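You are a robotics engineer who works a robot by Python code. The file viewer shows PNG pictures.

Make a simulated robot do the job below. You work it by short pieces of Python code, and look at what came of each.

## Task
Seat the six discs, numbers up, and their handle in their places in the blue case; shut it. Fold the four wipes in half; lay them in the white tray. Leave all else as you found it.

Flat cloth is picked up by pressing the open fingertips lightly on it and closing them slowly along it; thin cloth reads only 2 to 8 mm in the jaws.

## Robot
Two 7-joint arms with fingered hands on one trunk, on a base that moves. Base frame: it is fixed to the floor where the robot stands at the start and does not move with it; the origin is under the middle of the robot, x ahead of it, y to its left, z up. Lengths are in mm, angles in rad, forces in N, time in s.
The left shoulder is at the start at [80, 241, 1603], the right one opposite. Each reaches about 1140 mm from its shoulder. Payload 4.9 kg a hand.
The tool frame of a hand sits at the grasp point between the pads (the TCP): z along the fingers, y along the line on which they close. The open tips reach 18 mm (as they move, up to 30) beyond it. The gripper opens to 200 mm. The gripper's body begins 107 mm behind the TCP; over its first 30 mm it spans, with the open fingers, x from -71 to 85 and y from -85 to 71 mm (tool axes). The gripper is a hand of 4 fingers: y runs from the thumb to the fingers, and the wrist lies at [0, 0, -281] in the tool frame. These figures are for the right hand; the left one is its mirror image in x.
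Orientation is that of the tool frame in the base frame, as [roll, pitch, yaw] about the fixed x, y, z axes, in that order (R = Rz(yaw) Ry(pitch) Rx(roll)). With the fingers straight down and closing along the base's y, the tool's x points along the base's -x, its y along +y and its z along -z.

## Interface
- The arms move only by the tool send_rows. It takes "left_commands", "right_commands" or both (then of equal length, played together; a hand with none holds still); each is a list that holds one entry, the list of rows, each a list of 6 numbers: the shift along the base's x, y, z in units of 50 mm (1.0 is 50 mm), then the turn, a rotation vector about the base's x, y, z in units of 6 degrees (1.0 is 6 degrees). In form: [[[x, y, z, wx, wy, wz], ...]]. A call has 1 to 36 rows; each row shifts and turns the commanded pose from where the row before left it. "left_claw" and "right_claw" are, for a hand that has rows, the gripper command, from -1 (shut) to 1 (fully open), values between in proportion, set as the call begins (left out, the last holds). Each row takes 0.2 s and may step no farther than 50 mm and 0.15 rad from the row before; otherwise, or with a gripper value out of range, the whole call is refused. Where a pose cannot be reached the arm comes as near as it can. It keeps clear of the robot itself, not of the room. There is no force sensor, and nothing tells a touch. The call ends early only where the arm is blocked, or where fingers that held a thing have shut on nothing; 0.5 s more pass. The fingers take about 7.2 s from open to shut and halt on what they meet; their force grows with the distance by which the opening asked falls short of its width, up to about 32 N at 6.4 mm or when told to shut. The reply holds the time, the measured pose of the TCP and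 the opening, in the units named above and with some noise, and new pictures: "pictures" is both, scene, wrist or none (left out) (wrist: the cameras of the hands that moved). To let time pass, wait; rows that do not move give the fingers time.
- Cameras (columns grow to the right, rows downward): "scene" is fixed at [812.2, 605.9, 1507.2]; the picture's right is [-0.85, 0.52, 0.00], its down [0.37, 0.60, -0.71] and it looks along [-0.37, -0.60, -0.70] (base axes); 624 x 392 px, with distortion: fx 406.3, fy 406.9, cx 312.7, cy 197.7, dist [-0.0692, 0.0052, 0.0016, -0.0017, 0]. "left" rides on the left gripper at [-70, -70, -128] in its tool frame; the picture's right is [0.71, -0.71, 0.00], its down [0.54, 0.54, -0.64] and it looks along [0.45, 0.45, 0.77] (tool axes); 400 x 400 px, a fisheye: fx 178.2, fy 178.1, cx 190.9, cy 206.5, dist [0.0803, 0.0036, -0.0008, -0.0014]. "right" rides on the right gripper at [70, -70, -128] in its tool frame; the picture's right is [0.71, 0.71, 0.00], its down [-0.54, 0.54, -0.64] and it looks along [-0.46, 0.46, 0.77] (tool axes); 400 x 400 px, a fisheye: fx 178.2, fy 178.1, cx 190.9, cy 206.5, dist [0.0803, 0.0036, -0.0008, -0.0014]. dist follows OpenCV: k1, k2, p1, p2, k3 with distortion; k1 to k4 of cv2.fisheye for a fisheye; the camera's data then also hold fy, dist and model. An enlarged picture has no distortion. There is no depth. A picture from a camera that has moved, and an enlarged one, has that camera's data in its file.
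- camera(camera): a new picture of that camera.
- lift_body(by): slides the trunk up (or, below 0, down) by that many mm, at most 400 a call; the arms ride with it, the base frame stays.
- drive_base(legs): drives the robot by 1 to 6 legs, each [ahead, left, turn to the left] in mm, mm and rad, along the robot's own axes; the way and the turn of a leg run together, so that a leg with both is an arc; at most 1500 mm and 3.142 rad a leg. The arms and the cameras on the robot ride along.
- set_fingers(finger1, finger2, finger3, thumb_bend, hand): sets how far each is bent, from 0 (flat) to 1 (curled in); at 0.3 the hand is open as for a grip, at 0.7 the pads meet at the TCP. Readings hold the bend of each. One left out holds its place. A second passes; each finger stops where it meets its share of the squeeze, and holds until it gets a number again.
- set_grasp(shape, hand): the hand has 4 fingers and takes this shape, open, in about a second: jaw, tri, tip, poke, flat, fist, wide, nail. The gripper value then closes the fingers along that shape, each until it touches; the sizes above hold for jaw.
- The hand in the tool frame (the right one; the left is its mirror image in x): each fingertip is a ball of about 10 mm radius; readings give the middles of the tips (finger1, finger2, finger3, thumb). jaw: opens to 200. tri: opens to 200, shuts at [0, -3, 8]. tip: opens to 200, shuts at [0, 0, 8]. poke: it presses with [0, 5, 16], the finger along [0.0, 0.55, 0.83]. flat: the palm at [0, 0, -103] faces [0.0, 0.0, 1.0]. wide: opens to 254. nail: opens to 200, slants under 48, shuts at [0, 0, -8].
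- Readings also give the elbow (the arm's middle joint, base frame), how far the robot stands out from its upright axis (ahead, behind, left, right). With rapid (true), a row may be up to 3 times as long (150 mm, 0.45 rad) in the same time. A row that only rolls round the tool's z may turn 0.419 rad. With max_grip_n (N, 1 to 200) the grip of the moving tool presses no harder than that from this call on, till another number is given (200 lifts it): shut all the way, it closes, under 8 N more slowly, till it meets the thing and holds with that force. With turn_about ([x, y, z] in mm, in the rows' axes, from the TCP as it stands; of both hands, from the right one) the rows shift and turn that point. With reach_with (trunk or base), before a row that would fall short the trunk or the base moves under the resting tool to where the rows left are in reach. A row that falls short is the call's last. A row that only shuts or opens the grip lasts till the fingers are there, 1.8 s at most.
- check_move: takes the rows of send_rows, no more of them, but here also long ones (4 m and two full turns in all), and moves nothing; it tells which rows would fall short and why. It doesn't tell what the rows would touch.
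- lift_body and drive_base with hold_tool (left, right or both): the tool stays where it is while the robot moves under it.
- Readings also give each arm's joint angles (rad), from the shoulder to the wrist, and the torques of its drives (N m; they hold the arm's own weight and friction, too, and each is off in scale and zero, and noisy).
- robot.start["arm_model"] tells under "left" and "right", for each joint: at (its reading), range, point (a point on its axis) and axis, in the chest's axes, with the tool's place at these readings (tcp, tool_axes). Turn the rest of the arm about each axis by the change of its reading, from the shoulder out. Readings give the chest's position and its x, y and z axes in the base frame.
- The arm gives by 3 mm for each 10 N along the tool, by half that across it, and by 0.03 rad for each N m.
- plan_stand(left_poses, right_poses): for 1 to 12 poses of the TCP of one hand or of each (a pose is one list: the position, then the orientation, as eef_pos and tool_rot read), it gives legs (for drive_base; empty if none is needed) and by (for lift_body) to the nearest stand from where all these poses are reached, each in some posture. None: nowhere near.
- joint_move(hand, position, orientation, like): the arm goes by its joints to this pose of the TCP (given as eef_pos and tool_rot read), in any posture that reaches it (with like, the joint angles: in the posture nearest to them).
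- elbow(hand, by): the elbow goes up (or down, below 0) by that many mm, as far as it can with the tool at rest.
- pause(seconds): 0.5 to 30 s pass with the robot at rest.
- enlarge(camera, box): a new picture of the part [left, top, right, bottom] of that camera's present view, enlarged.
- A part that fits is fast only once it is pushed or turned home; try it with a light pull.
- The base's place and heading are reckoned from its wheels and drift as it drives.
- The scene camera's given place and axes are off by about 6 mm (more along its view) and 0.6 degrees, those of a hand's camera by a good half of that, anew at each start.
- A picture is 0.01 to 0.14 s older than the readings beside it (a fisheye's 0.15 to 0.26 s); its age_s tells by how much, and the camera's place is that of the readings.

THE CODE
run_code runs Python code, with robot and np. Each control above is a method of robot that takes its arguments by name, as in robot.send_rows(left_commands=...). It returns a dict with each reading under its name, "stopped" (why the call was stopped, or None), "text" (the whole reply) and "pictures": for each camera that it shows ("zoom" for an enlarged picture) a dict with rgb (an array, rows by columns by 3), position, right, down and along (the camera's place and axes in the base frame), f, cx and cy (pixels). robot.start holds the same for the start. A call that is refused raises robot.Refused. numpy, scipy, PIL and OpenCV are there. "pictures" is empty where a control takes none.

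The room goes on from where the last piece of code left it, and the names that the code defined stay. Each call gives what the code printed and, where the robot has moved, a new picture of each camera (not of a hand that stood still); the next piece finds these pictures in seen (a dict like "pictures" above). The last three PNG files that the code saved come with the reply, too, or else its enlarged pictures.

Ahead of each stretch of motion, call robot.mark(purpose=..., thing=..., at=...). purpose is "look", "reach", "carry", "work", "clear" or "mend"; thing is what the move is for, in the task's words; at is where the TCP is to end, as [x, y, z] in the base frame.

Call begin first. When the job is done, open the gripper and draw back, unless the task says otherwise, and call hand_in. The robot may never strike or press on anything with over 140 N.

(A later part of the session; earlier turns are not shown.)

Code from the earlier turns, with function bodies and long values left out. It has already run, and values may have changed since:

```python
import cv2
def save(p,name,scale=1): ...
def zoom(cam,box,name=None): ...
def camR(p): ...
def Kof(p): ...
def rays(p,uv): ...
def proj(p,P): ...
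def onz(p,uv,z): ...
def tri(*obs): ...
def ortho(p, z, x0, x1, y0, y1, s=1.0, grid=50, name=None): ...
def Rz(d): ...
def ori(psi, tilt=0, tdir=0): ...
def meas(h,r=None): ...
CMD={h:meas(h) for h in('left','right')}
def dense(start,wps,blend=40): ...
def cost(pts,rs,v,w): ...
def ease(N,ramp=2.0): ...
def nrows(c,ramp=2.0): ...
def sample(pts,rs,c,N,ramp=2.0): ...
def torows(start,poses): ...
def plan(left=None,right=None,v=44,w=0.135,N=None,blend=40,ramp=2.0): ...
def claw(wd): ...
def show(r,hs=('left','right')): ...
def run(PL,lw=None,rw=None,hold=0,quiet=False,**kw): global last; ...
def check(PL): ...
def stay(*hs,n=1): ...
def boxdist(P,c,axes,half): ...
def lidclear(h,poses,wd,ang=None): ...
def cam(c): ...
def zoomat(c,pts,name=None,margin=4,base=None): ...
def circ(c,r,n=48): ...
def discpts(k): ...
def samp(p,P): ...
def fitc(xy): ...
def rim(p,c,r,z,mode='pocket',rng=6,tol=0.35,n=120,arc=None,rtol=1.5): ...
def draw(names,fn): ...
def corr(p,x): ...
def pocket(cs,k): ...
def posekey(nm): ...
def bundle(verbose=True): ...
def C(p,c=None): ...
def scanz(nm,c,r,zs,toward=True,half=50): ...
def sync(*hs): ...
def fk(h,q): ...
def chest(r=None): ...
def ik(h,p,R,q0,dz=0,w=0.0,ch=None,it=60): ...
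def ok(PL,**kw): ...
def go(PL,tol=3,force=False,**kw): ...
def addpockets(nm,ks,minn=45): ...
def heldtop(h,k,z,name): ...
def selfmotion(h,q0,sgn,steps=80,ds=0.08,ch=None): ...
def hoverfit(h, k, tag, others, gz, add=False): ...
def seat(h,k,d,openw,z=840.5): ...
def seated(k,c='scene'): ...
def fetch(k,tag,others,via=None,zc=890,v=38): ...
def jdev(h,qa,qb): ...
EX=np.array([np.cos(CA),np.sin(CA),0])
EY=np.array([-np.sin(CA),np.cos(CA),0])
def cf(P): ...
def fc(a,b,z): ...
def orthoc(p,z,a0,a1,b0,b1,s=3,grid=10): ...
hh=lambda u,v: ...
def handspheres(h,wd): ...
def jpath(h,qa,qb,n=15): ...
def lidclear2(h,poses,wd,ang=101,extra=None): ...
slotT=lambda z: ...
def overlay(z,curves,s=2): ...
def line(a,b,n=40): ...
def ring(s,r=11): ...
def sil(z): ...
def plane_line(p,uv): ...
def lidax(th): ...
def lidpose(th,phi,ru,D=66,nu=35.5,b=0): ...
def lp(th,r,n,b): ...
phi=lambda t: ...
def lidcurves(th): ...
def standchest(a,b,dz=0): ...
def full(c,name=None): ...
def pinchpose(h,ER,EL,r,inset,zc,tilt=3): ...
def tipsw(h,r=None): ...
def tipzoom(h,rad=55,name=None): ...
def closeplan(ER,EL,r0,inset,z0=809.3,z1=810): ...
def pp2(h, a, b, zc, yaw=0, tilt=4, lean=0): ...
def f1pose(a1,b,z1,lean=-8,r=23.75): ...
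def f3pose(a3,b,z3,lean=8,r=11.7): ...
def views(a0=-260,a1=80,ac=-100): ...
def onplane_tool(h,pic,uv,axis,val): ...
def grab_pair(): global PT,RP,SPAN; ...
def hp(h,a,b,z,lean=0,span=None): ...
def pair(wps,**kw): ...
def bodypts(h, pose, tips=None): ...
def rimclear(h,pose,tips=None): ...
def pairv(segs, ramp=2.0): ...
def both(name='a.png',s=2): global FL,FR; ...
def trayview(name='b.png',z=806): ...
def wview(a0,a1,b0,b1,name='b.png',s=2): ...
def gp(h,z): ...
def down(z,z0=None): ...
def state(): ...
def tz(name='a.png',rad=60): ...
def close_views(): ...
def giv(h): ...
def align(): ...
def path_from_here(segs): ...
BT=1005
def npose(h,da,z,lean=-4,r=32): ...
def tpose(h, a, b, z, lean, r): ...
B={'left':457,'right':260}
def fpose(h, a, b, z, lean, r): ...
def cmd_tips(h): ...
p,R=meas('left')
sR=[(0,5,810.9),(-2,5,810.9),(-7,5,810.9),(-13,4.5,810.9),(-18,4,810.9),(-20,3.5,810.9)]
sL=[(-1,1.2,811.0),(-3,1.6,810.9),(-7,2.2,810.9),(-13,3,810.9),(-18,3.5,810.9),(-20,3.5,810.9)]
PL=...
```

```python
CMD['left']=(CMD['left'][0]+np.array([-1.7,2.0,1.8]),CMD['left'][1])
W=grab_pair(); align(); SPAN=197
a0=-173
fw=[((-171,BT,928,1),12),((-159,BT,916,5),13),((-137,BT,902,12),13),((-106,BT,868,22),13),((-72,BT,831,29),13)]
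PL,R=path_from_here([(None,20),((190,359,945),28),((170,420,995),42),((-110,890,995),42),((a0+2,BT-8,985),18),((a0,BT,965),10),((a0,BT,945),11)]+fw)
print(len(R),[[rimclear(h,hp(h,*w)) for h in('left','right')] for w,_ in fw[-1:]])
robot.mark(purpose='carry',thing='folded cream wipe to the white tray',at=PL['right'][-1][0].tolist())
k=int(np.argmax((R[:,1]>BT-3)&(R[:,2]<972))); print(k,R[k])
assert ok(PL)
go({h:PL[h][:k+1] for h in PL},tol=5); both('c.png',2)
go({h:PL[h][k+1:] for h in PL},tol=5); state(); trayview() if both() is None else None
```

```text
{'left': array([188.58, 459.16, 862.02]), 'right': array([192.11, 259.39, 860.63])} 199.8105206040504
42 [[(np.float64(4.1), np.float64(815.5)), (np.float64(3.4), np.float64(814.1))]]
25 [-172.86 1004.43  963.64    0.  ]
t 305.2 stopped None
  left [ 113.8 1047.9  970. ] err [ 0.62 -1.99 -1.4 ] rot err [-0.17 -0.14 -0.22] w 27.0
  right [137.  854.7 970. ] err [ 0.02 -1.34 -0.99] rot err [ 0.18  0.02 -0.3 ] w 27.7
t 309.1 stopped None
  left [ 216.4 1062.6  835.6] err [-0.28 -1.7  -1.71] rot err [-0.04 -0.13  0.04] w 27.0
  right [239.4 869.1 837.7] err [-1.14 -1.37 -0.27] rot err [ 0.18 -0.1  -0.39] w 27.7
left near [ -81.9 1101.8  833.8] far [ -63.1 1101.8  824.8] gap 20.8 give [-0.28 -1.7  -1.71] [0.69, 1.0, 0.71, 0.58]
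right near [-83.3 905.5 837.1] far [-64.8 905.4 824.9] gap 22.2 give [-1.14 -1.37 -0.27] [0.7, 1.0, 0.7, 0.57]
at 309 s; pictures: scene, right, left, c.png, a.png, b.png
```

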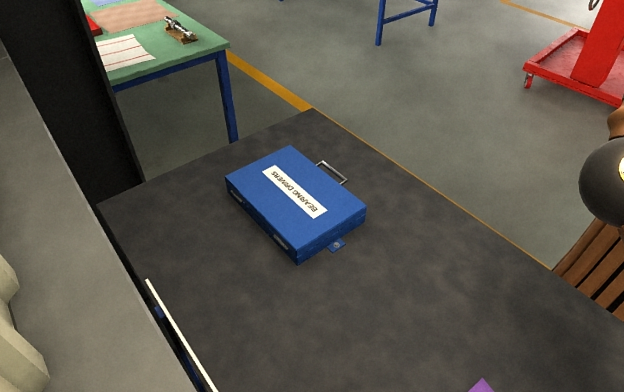

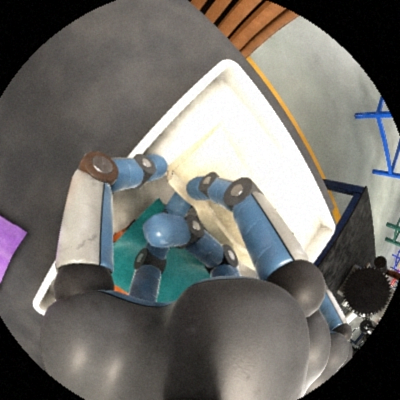

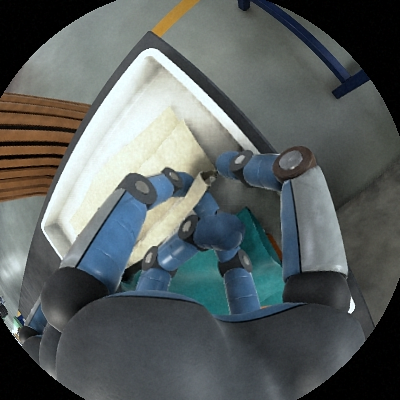

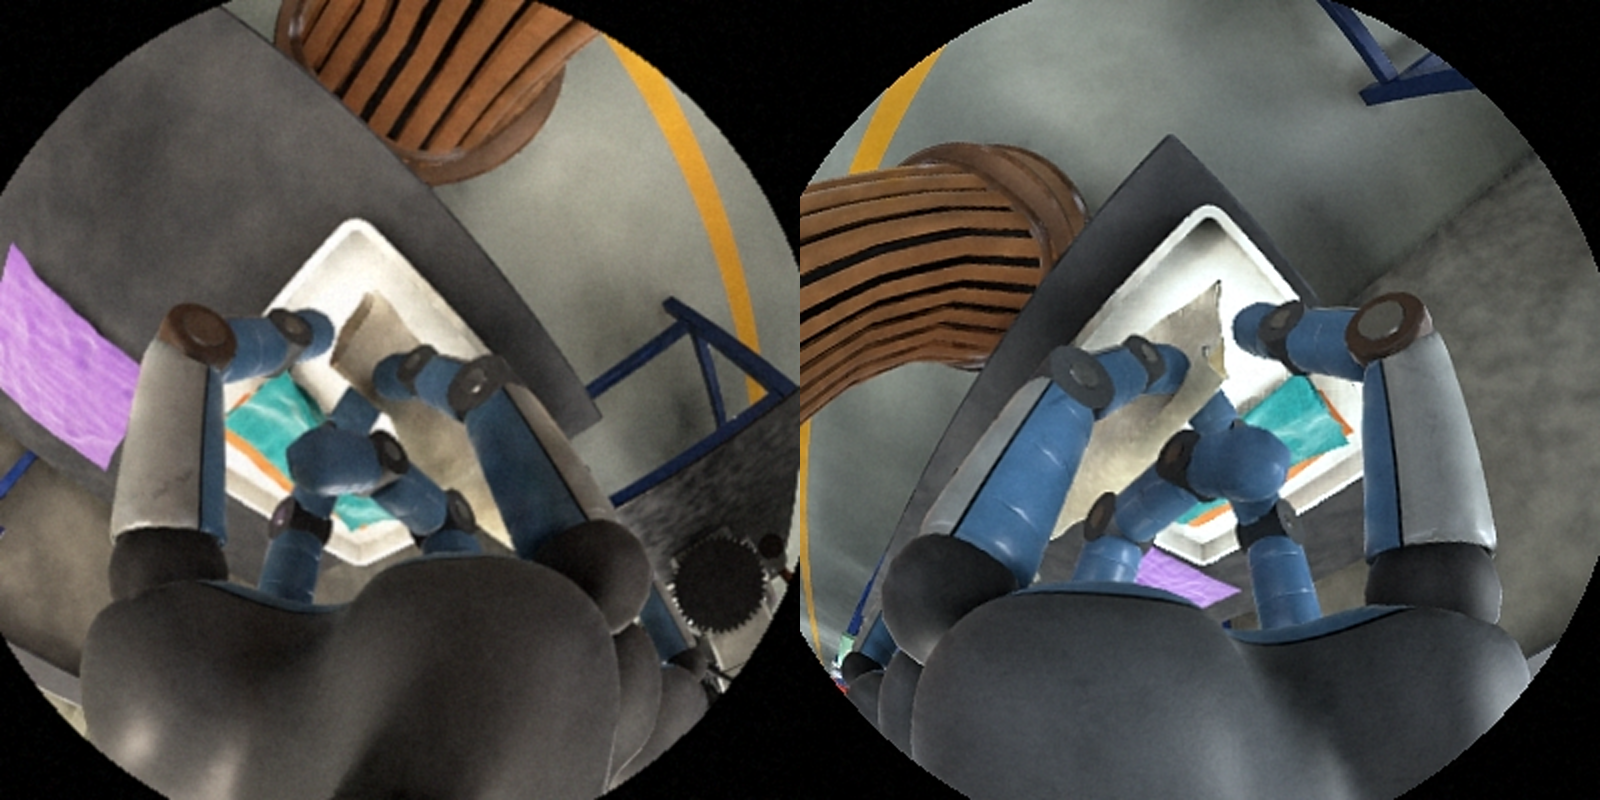

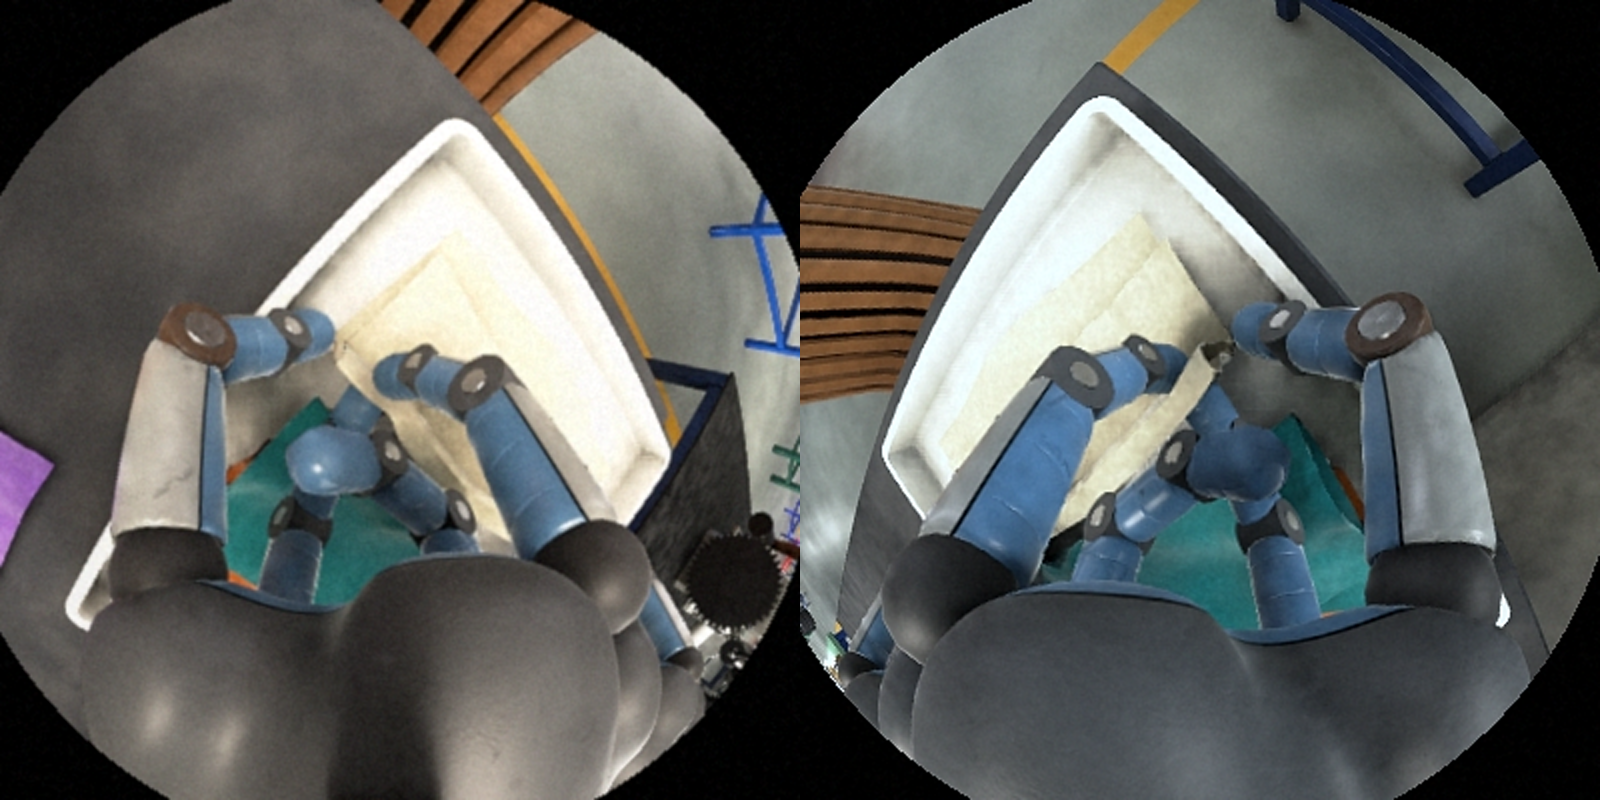

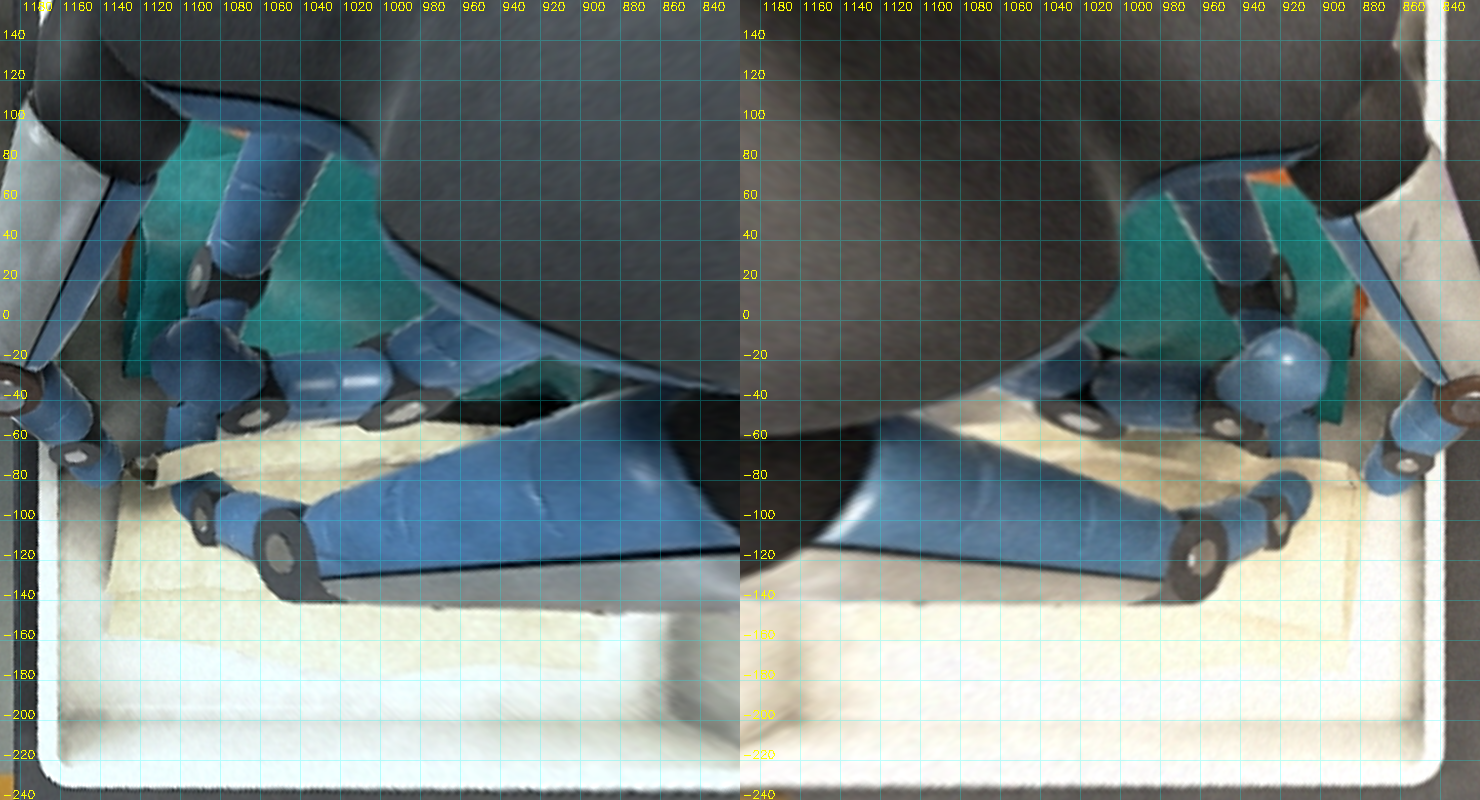

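```python
robot.mark(purpose='clear',thing='cream wipe',at=hp('right',-10,BT-70,975,0)[0].tolist())
run({h:[hp(h,-68,BT,831,31),hp(h,-65,BT,831,33)] for h in('left','right')},quiet=True)
last=robot.set_fingers(hand='left',finger1=0.62)
last=robot.set_fingers(hand='right',finger1=0.62)
both('c.png')
PL,R=pairv([((-65,BT,831,33),9),((-50,BT,840,33),10),((-18,BT,846,32),15),((-5,BT,880,22),28),((-15,BT-25,945,8),34),((-20,BT-70,975,0),26)])
go(PL,tol=5); both(); trayview()
zl=zoomat('left',np.array([fc(-190,1000,806),fc(-20,1000,806),fc(-190,1145,806),fc(-20,1145,826)]))
zr=zoomat('right',np.array([fc(-190,865,806),fc(-20,865,826),fc(-190,1010,806),fc(-20,1010,806)]))
save(np.hstack([cv2.resize(q['rgb'],None,fx=1.9,fy=1.9,interpolation=cv2.INTER_CUBIC) for q in(zl,zr)]),'c.png')
```

```text
t 317.0 stopped None
  left [274.  999.9 981.5] err [ 0.11 -1.43 -1.26] rot err [0.09 0.13 0.18] w 35.0
  right [297.3 805.6 982. ] err [-0.39 -1.88 -0.35] rot err [ 0.39  0.22 -0.13] w 36.5
at 317 s; pictures: scene, right, left, a.png, b.png, c.png
```

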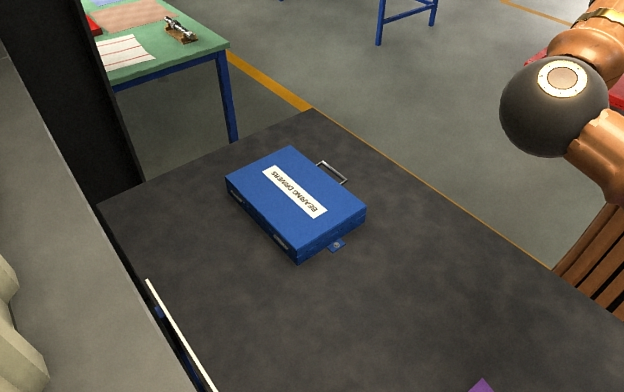

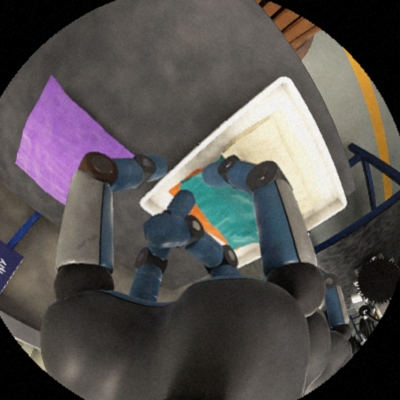

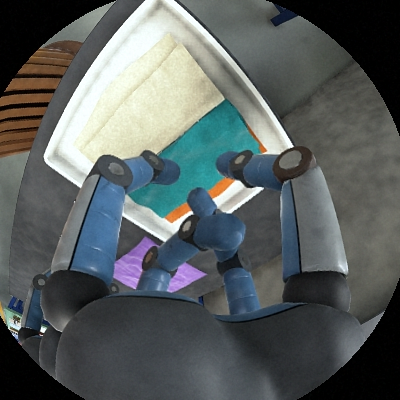

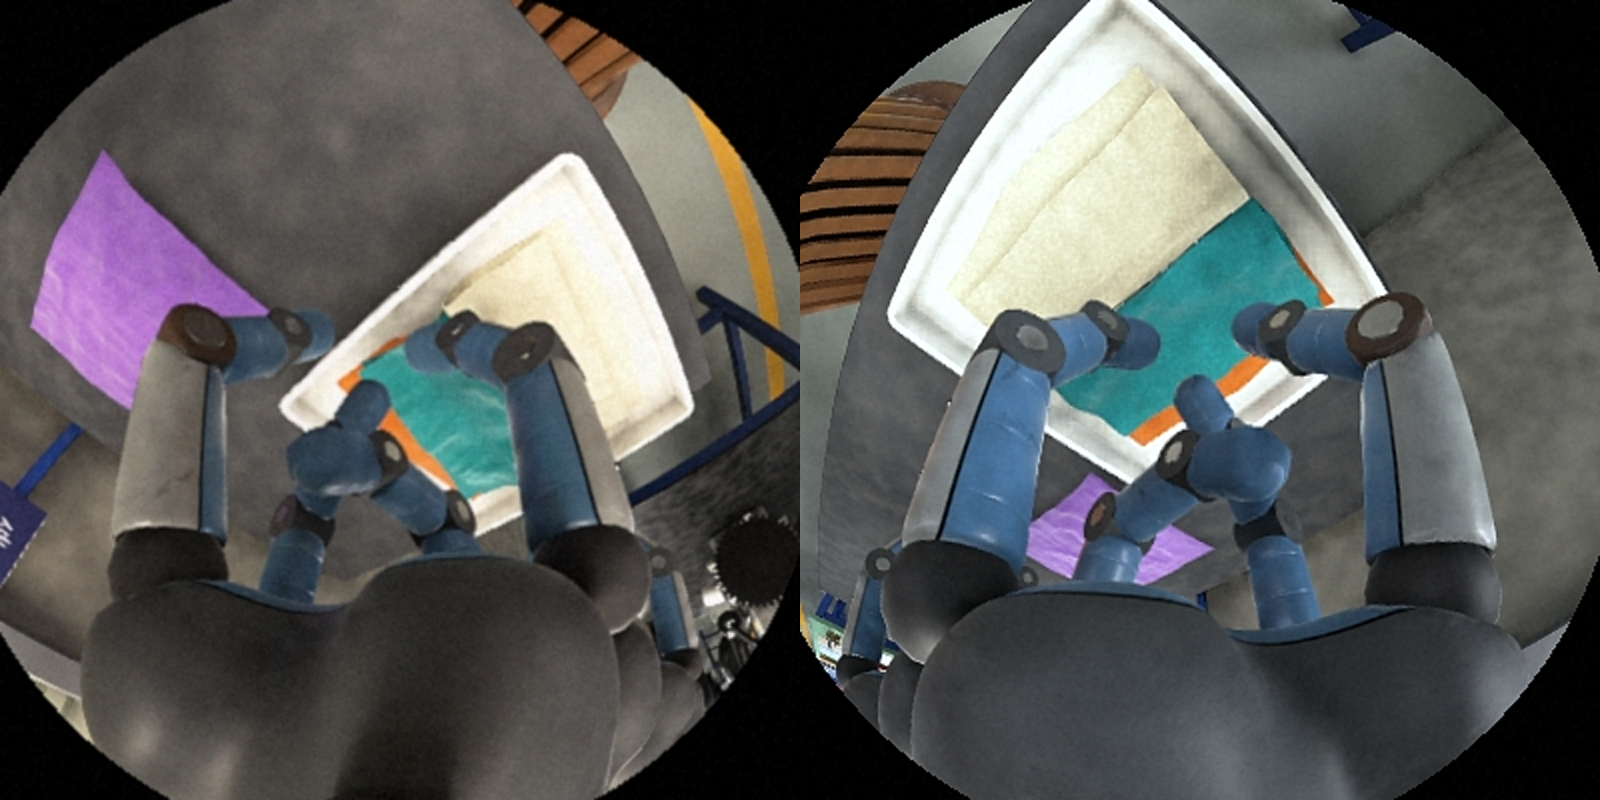

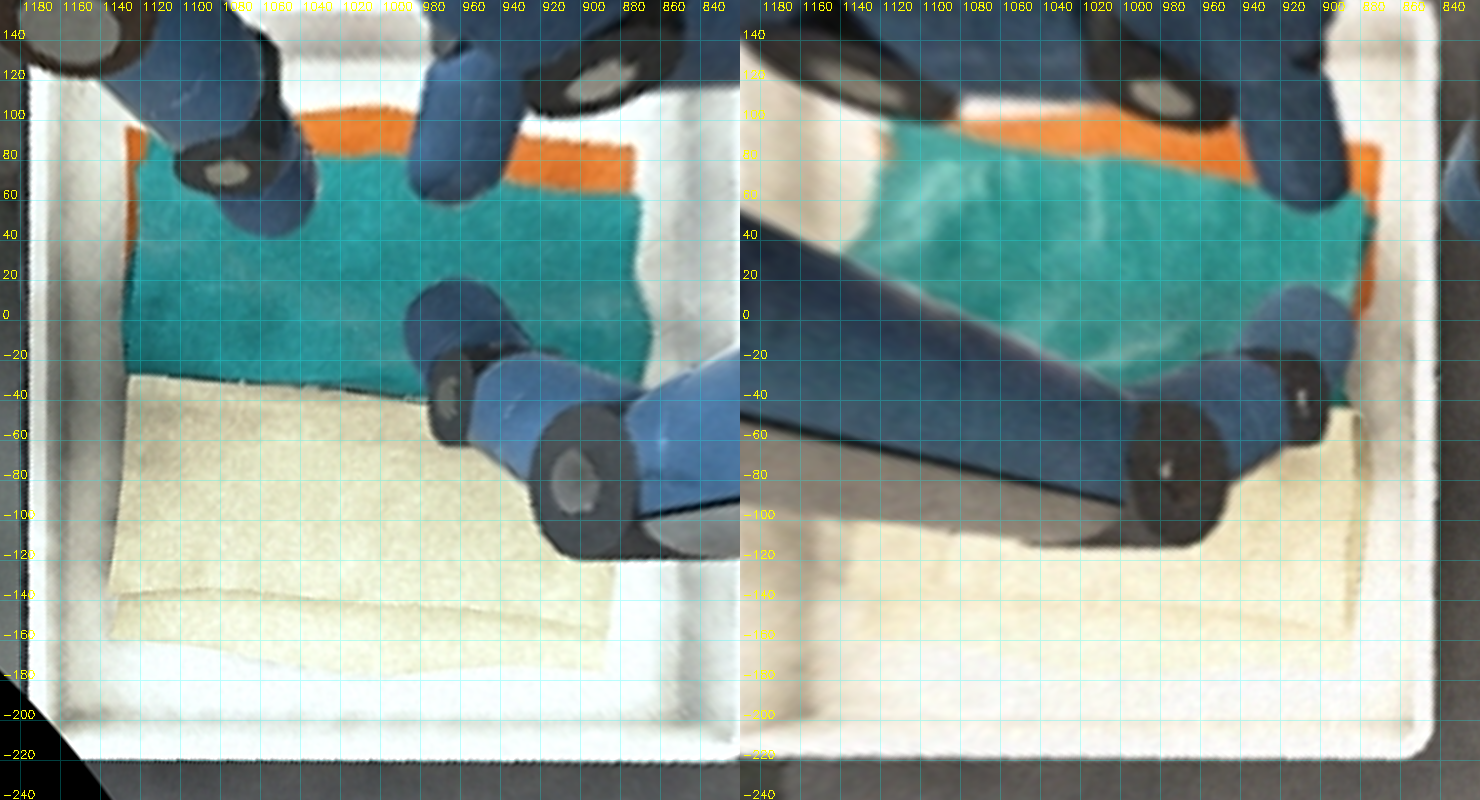

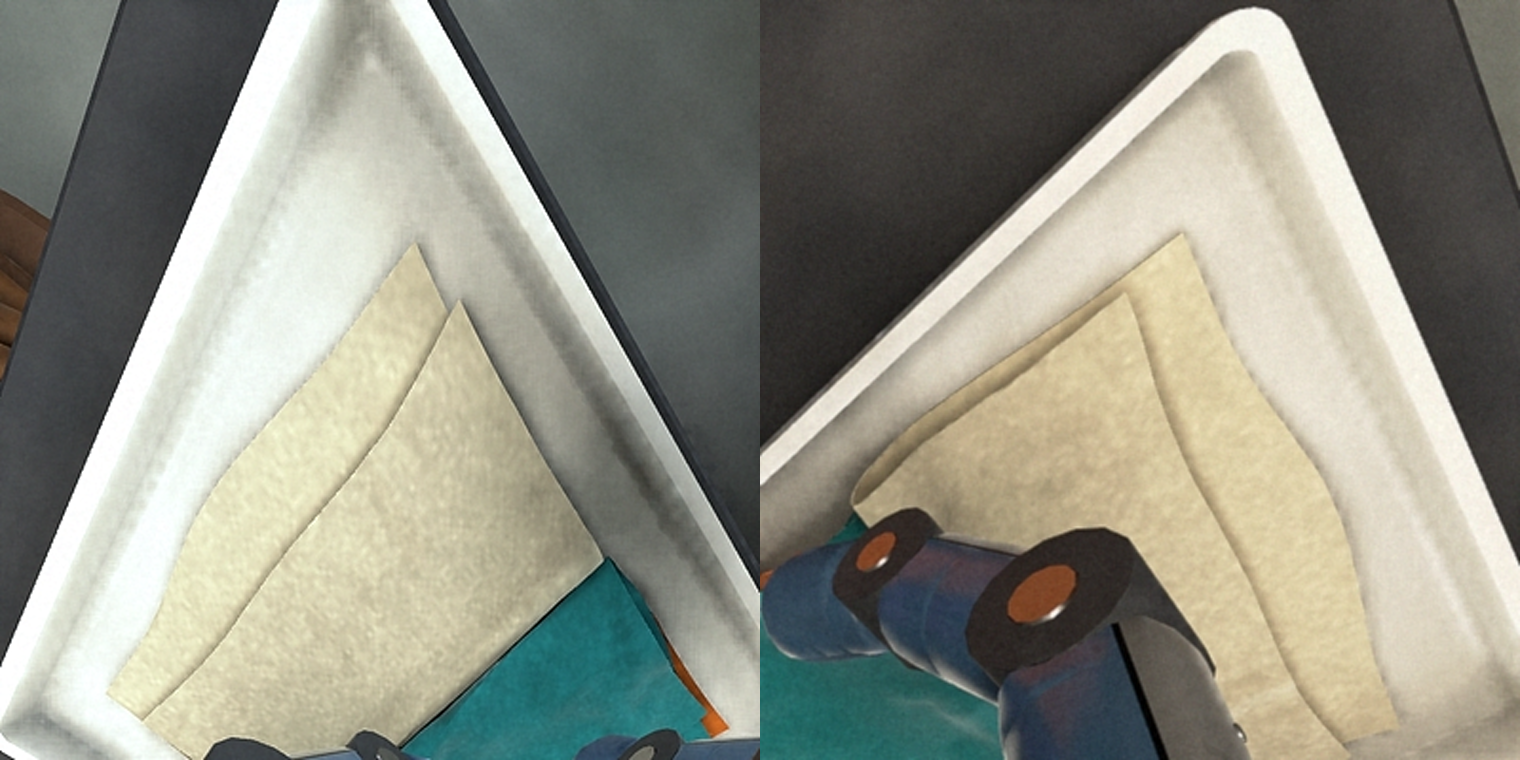

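```python
print(last['left_fingertips'],last['right_fingertips'])
yw=0; rr=30
A={'left':-120.0,'right':-134.0}; B={'left':1101,'right':909}
def tp(h,d,z,l=-7): return tpose(h,A[h]+d,B[h],z,l,rr)
PL=plan(**{h:[tp(h,8,880,-5),tp(h,0,835),tp(h,0,823)] for h in A},v=30,blend=30)
print(len(PL['left']),ok({h:PL[h]+[tp(h,0,816),tp(h,-24,816),tp(h,-24,850)] for h in A}),[rimclear(h,tp(h,d,816)) for h in A for d in(0,-24)])
robot.mark(purpose='work',thing='cream wipe (draw its edges even)',at=tp('right',-22,817)[0].tolist())
go(PL,tol=4); state(); OFF={h:giv(h) for h in A}
both(); trayview()
```

```text
[[-29.1, 0.6, 8.0], [-0.5, -26.1, -57.4], [5.2, -0.2, 5.0], [-0.1, -40.6, 7.9]] [[30.2, -0.3, 7.8], [-0.6, -26.8, -56.5], [-6.1, -0.2, 4.6], [0.5, -41.7, 8.5]]
9 True [(np.float64(2.4), np.float64(805.1)), (np.float64(2.4), np.float64(805.1)), (np.float64(1.3), np.float64(805.2)), (np.float64(1.3), np.float64(805.2))]
t 319.1 stopped None
  left [ 193.8 1057.5  832.8] err [ 0.45 -1.4  -1.78] rot err [-0.17 -0.13 -0.13] w 35.3
  right [204.3 866.3 833.2] err [-0.47 -1.55 -1.38] rot err [ 0.14 -0.09 -0.17] w 36.5
left near [-119.9 1099.3  821.6] far [ -85.2 1099.5  828.5] gap 35.4 give [ 0.45 -1.4  -1.78] [0.62, 1.0, 0.72, 0.58]
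right near [-134.9  907.4  821.8] far [-99.3 907.6 829.4] gap 36.4 give [-0.47 -1.55 -1.38] [0.62, 1.0, 0.72, 0.57]
at 319 s; pictures: scene, right, left, a.png, b.png
```

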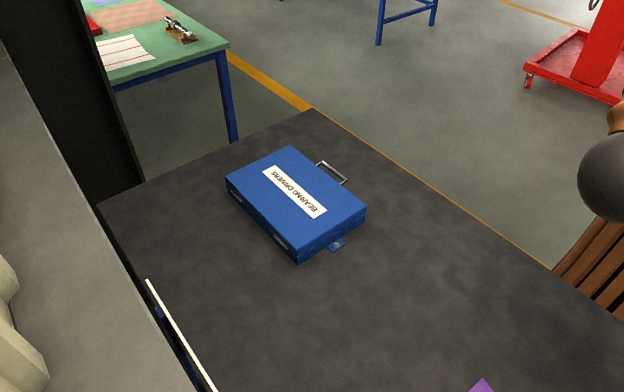

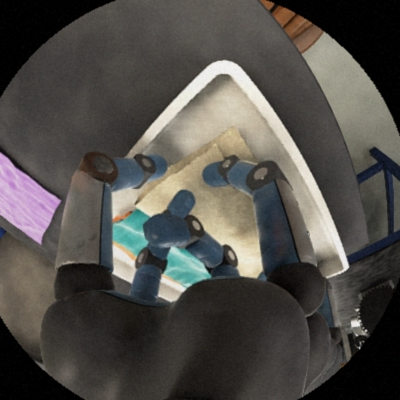

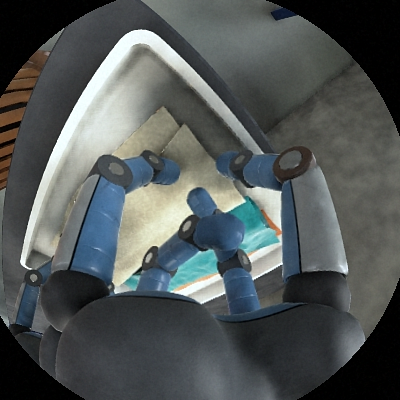

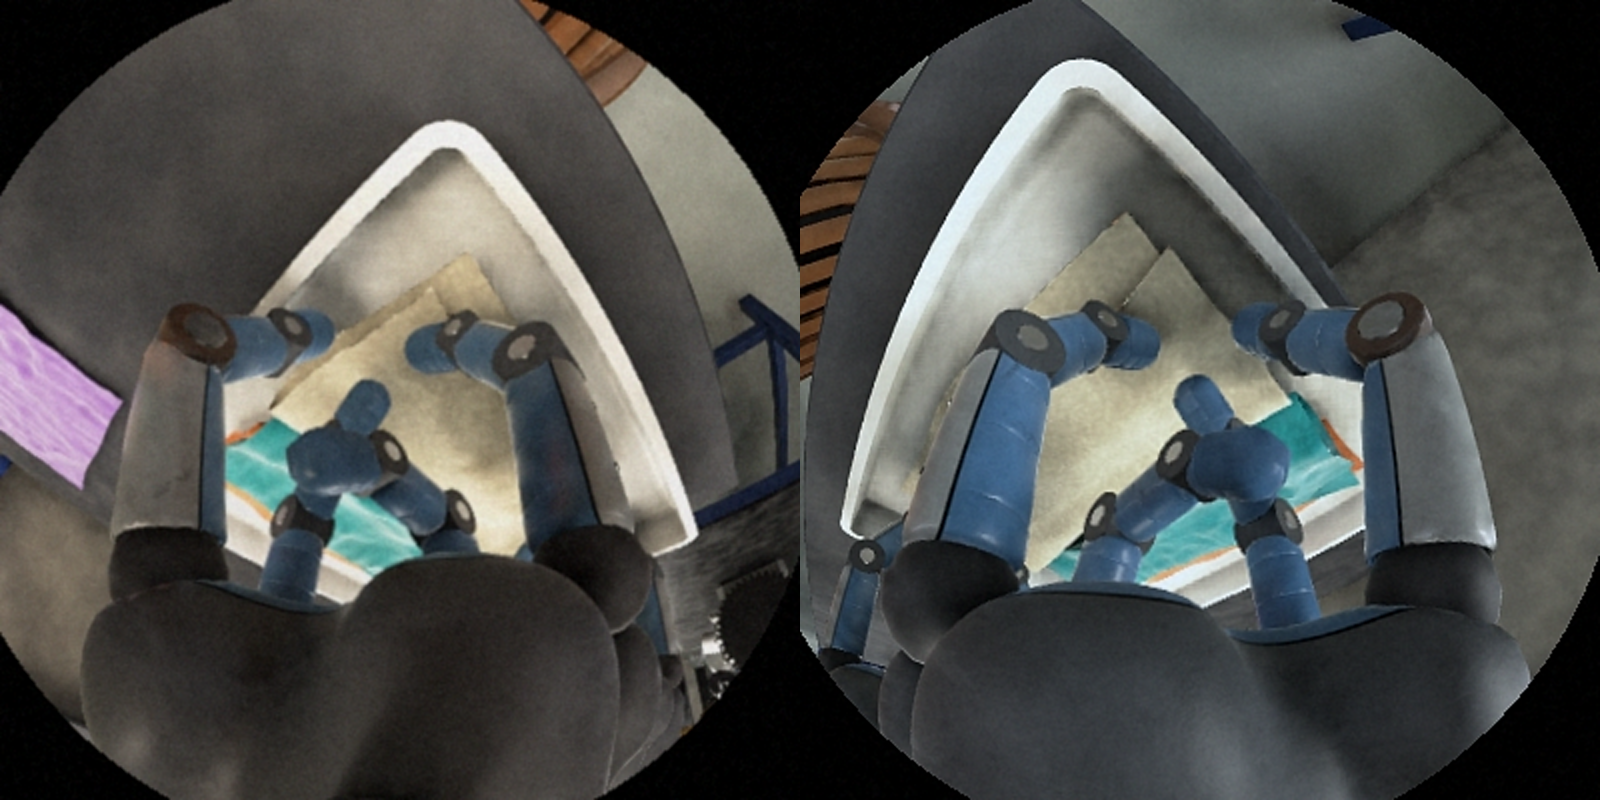

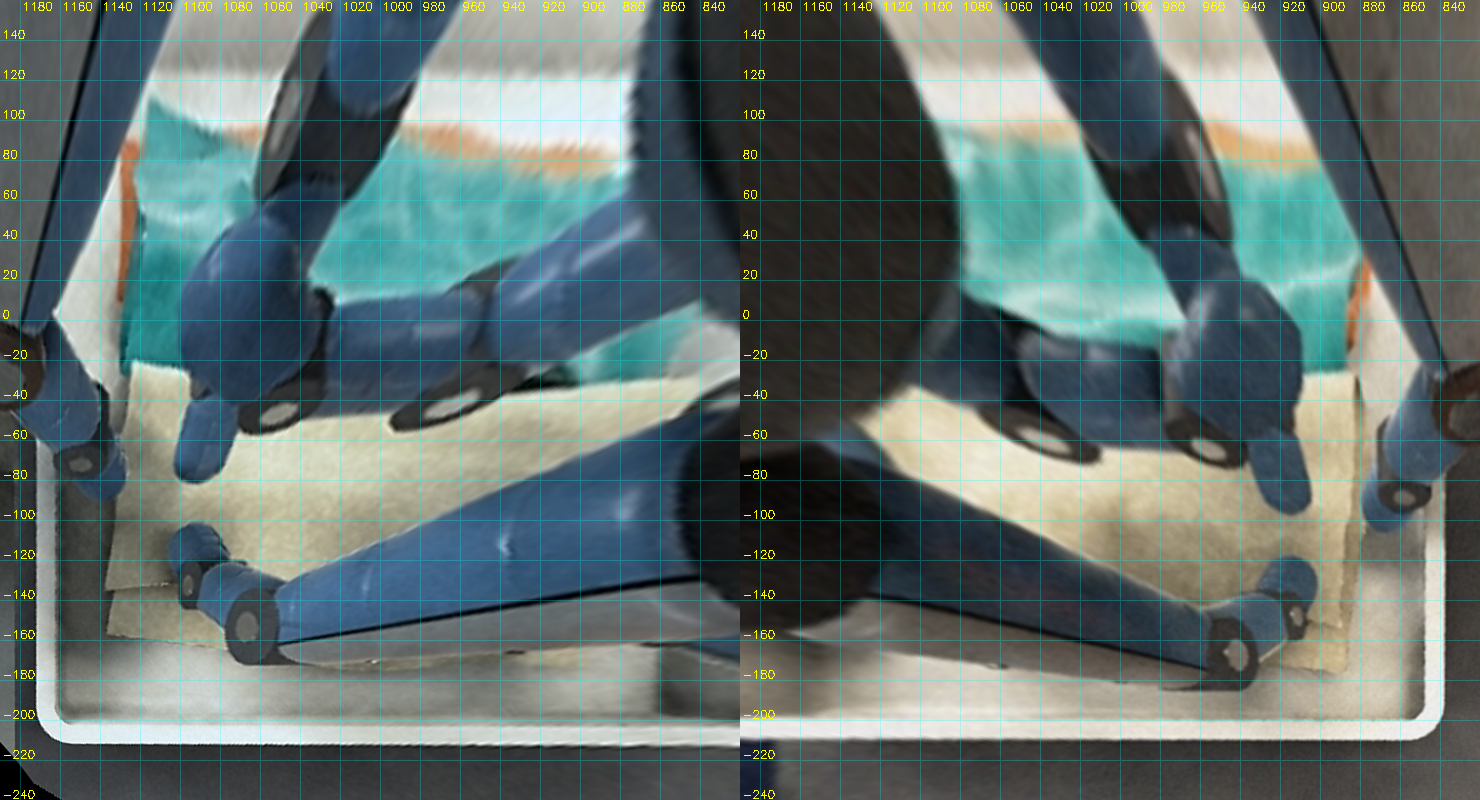

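```python
ZN={h:816.0-OFF[h] for h in A}
run({h:[tp(h,0,820),tp(h,0,ZN[h])] for h in A},quiet=True)
print(ZN,{h:round(giv(h)-OFF[h],2) for h in A}); state()
```

```text
{'left': np.float64(817.7771071749635), 'right': np.float64(817.3771071749634)} {'left': np.float64(0.12), 'right': np.float64(0.72)}
left near [-119.4 1099.3  816.6] far [ -85.8 1099.5  823.4] gap 34.3 give [-0.15 -1.5  -1.65] [0.62, 1.0, 0.72, 0.58]
right near [-135.1  906.6  816.9] far [-99.5 906.8 824.5] gap 36.4 give [-0.57 -2.35 -0.65] [0.62, 1.0, 0.72, 0.57]
at 320 s; pictures: scene, right, left
```

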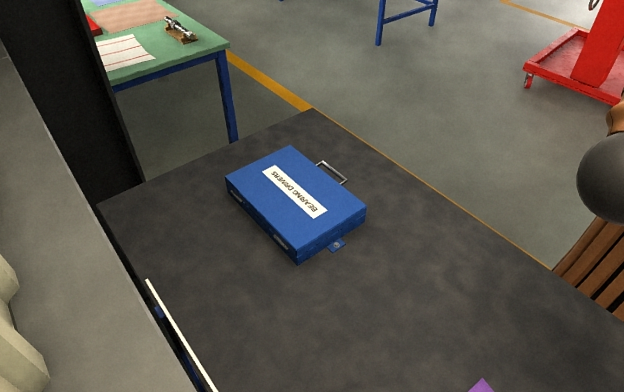

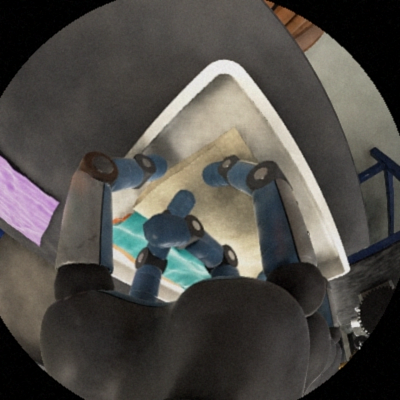

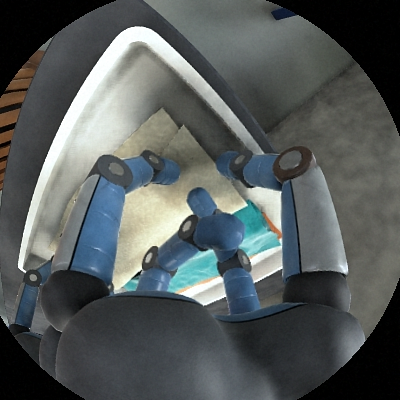

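```python
ZN['left']-=0.7; ZN['right']-=0.1
run({h:[tp(h,d,ZN[h]) for d in(-1,-6,-11)] for h in A},quiet=True)
print({h:round(giv(h)-OFF[h],2) for h in A}); state(); both(); trayview()
```

```text
{'left': np.float64(0.72), 'right': np.float64(1.22)}
left near [-130.4 1099.3  816.5] far [ -96.8 1099.5  823.3] gap 34.3 give [-0.15 -1.54 -1.05] [0.63, 1.0, 0.72, 0.58]
right near [-145.1  907.8  817.3] far [-111.3  907.2  824.9] gap 34.7 give [-1.47 -1.99 -0.15] [0.62, 1.0, 0.72, 0.57]
at 321 s; pictures: scene, right, left, a.png, b.png
```

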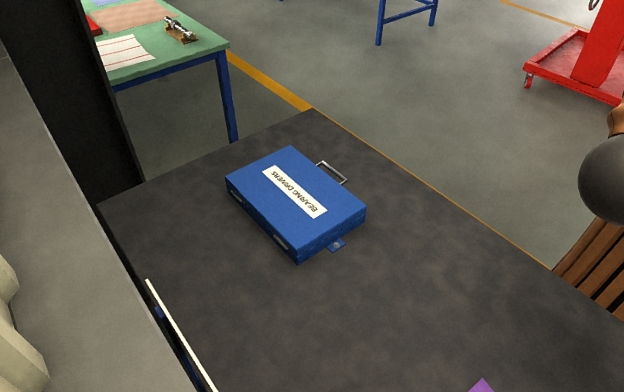

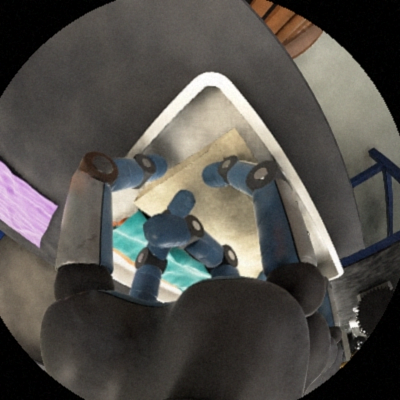

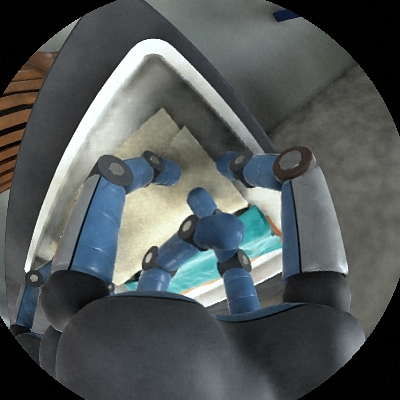

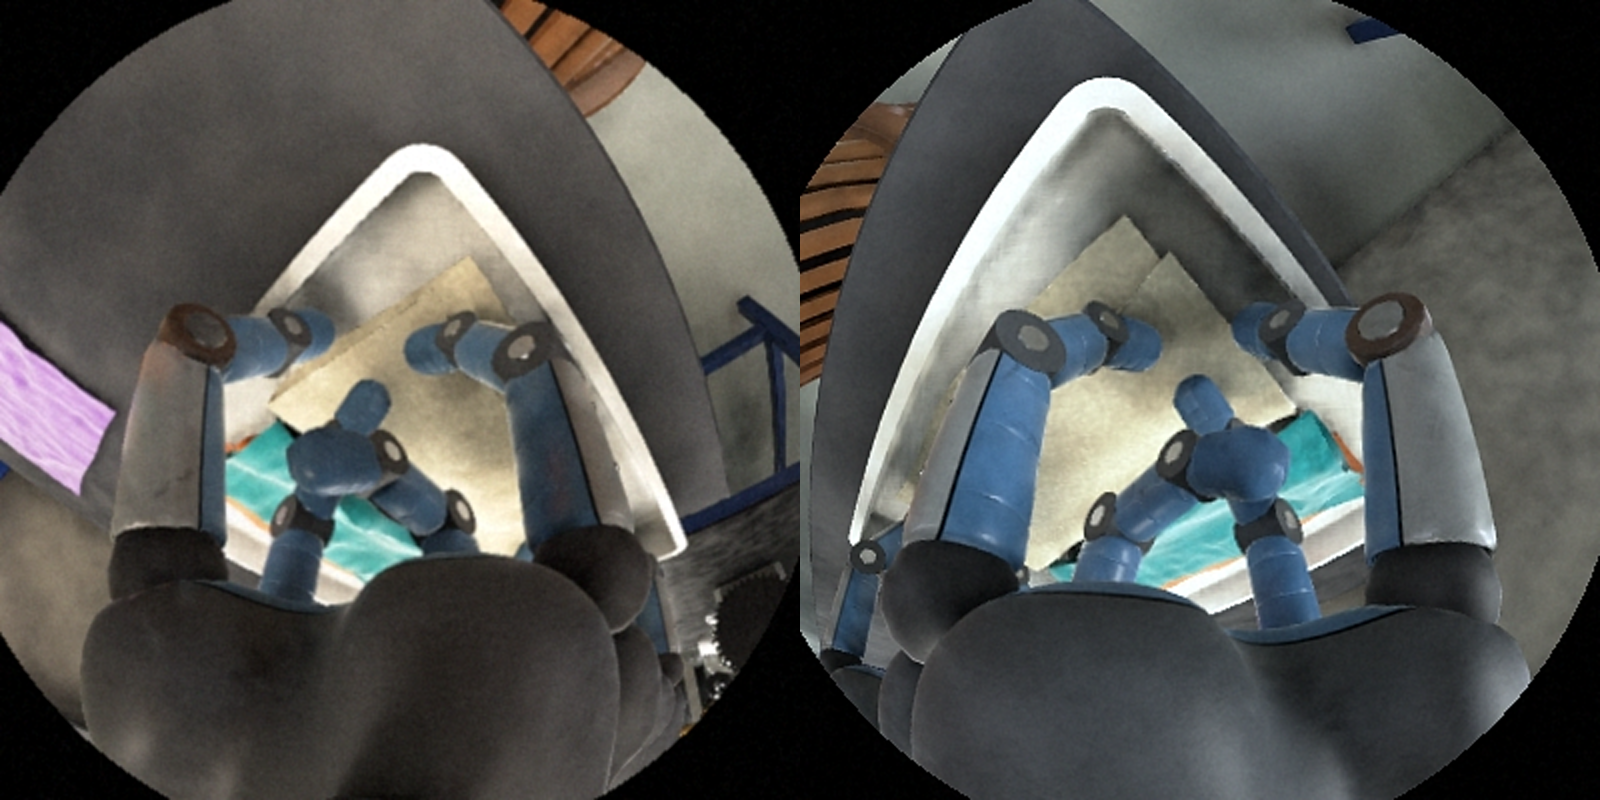

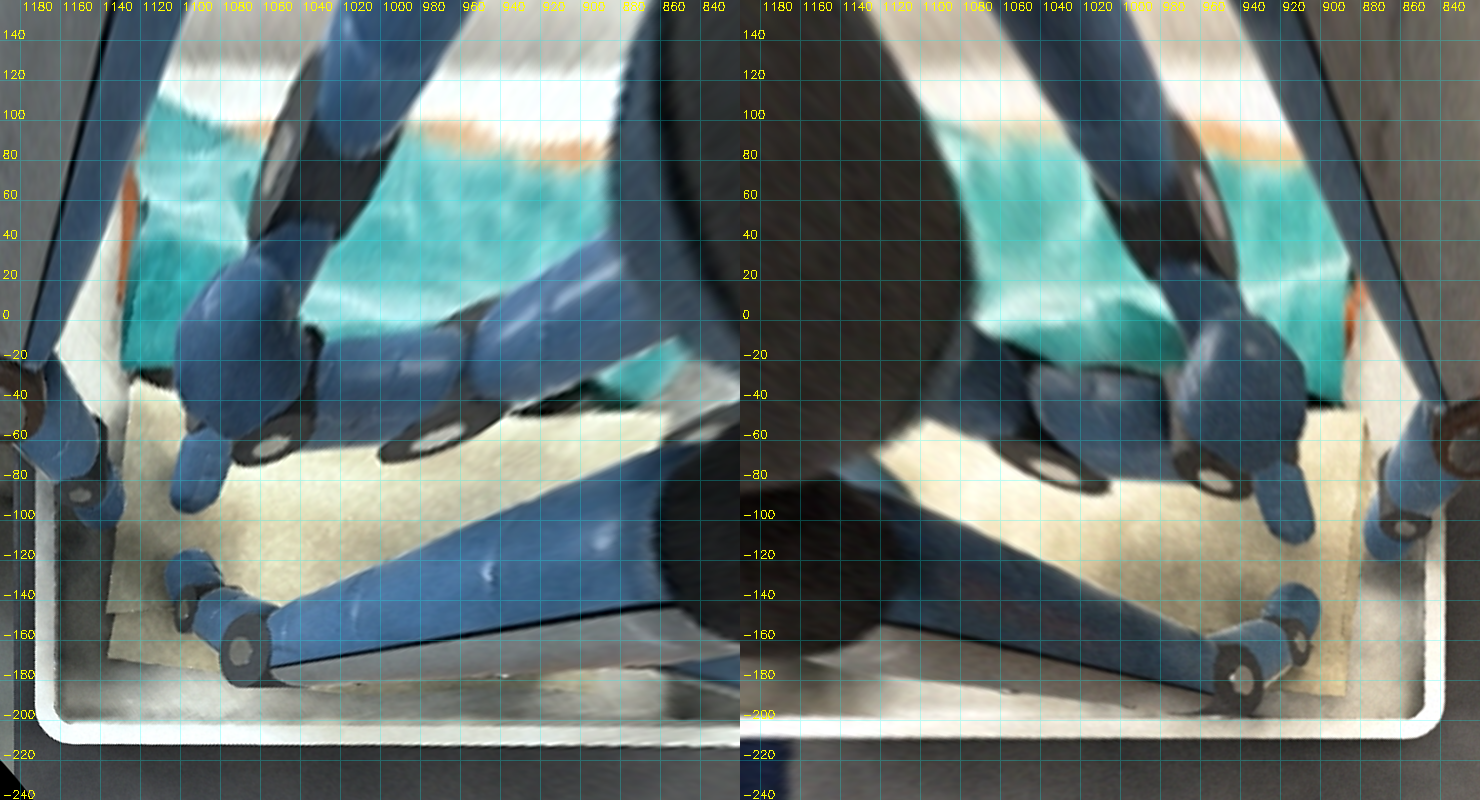

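```python
yw=-3
HR=pp2('right',172,560,880,yaw=yw,lean=-6); HL=pp2('left',183,755,880,yaw=yw,lean=-6)
yw=0; up={h:tp(h,-11,875,-6) for h in A}; yw=-3
PL=plan(left=[up['left'],pp2('left',20,935,935,yaw=-1,lean=-6),HL],right=[up['right'],pp2('right',8,741,935,yaw=-1,lean=-6),HR],v=42,blend=45)
print(len(PL['left']),[round(min(rimclear(h,p)[0] if 840<cf(p[0])[1] else 99 for p in PL[h][:6])) for h in PL],[cf(p[0]).round() for p in PL['right'][:7]])
robot.mark(purpose='reach',thing='purple wipe',at=HR[0].tolist())
go(PL,tol=5)
last=robot.set_fingers(hand='left',finger1=0.652,finger3=0.652)
last=robot.set_fingers(hand='right',finger1=0.652,finger3=0.652)
state(); print(last['left_fingertips'],last['right_fingertips']); both(); wview(40,360,500,820)
```

```text
14 [8, 7] [array([-116.,  910.,  843.]), array([-111.,  903.,  874.]), array([-91., 876., 897.]), array([-68., 844., 908.]), array([-44., 811., 919.]), array([-20., 779., 930.]), array([  5., 746., 937.])]
t 324.8 stopped None
  left [510.  750.3 886.3] err [-0.12 -1.92 -1.64] rot err [-0.11 -0.2   0.07] w 35.0
  right [525.  556.8 887.6] err [ 0.03 -1.79 -0.34] rot err [0.17 0.23 0.02] w 36.5
left near [159.  754.1 876.6] far [204.6 752.2 880.6] gap 45.8 give [-0.02 -1.72 -1.64] [0.65, 1.0, 0.65, 0.58]
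right near [149.2 559.6 877.2] far [190.9 556.7 883.1] gap 42.2 give [ 0.03 -1.69 -0.34] [0.65, 1.0, 0.67, 0.57]
[[-23.8, 0.3, 7.2], [-0.5, -26.1, -57.4], [22.0, 0.0, 8.1], [-0.1, -40.8, 7.8]] [[22.8, 0.1, 8.2], [-0.6, -26.8, -56.5], [-19.4, -0.7, 6.5], [0.5, -41.7, 8.5]]
at 327 s; pictures: scene, right, left, a.png, b.png
```

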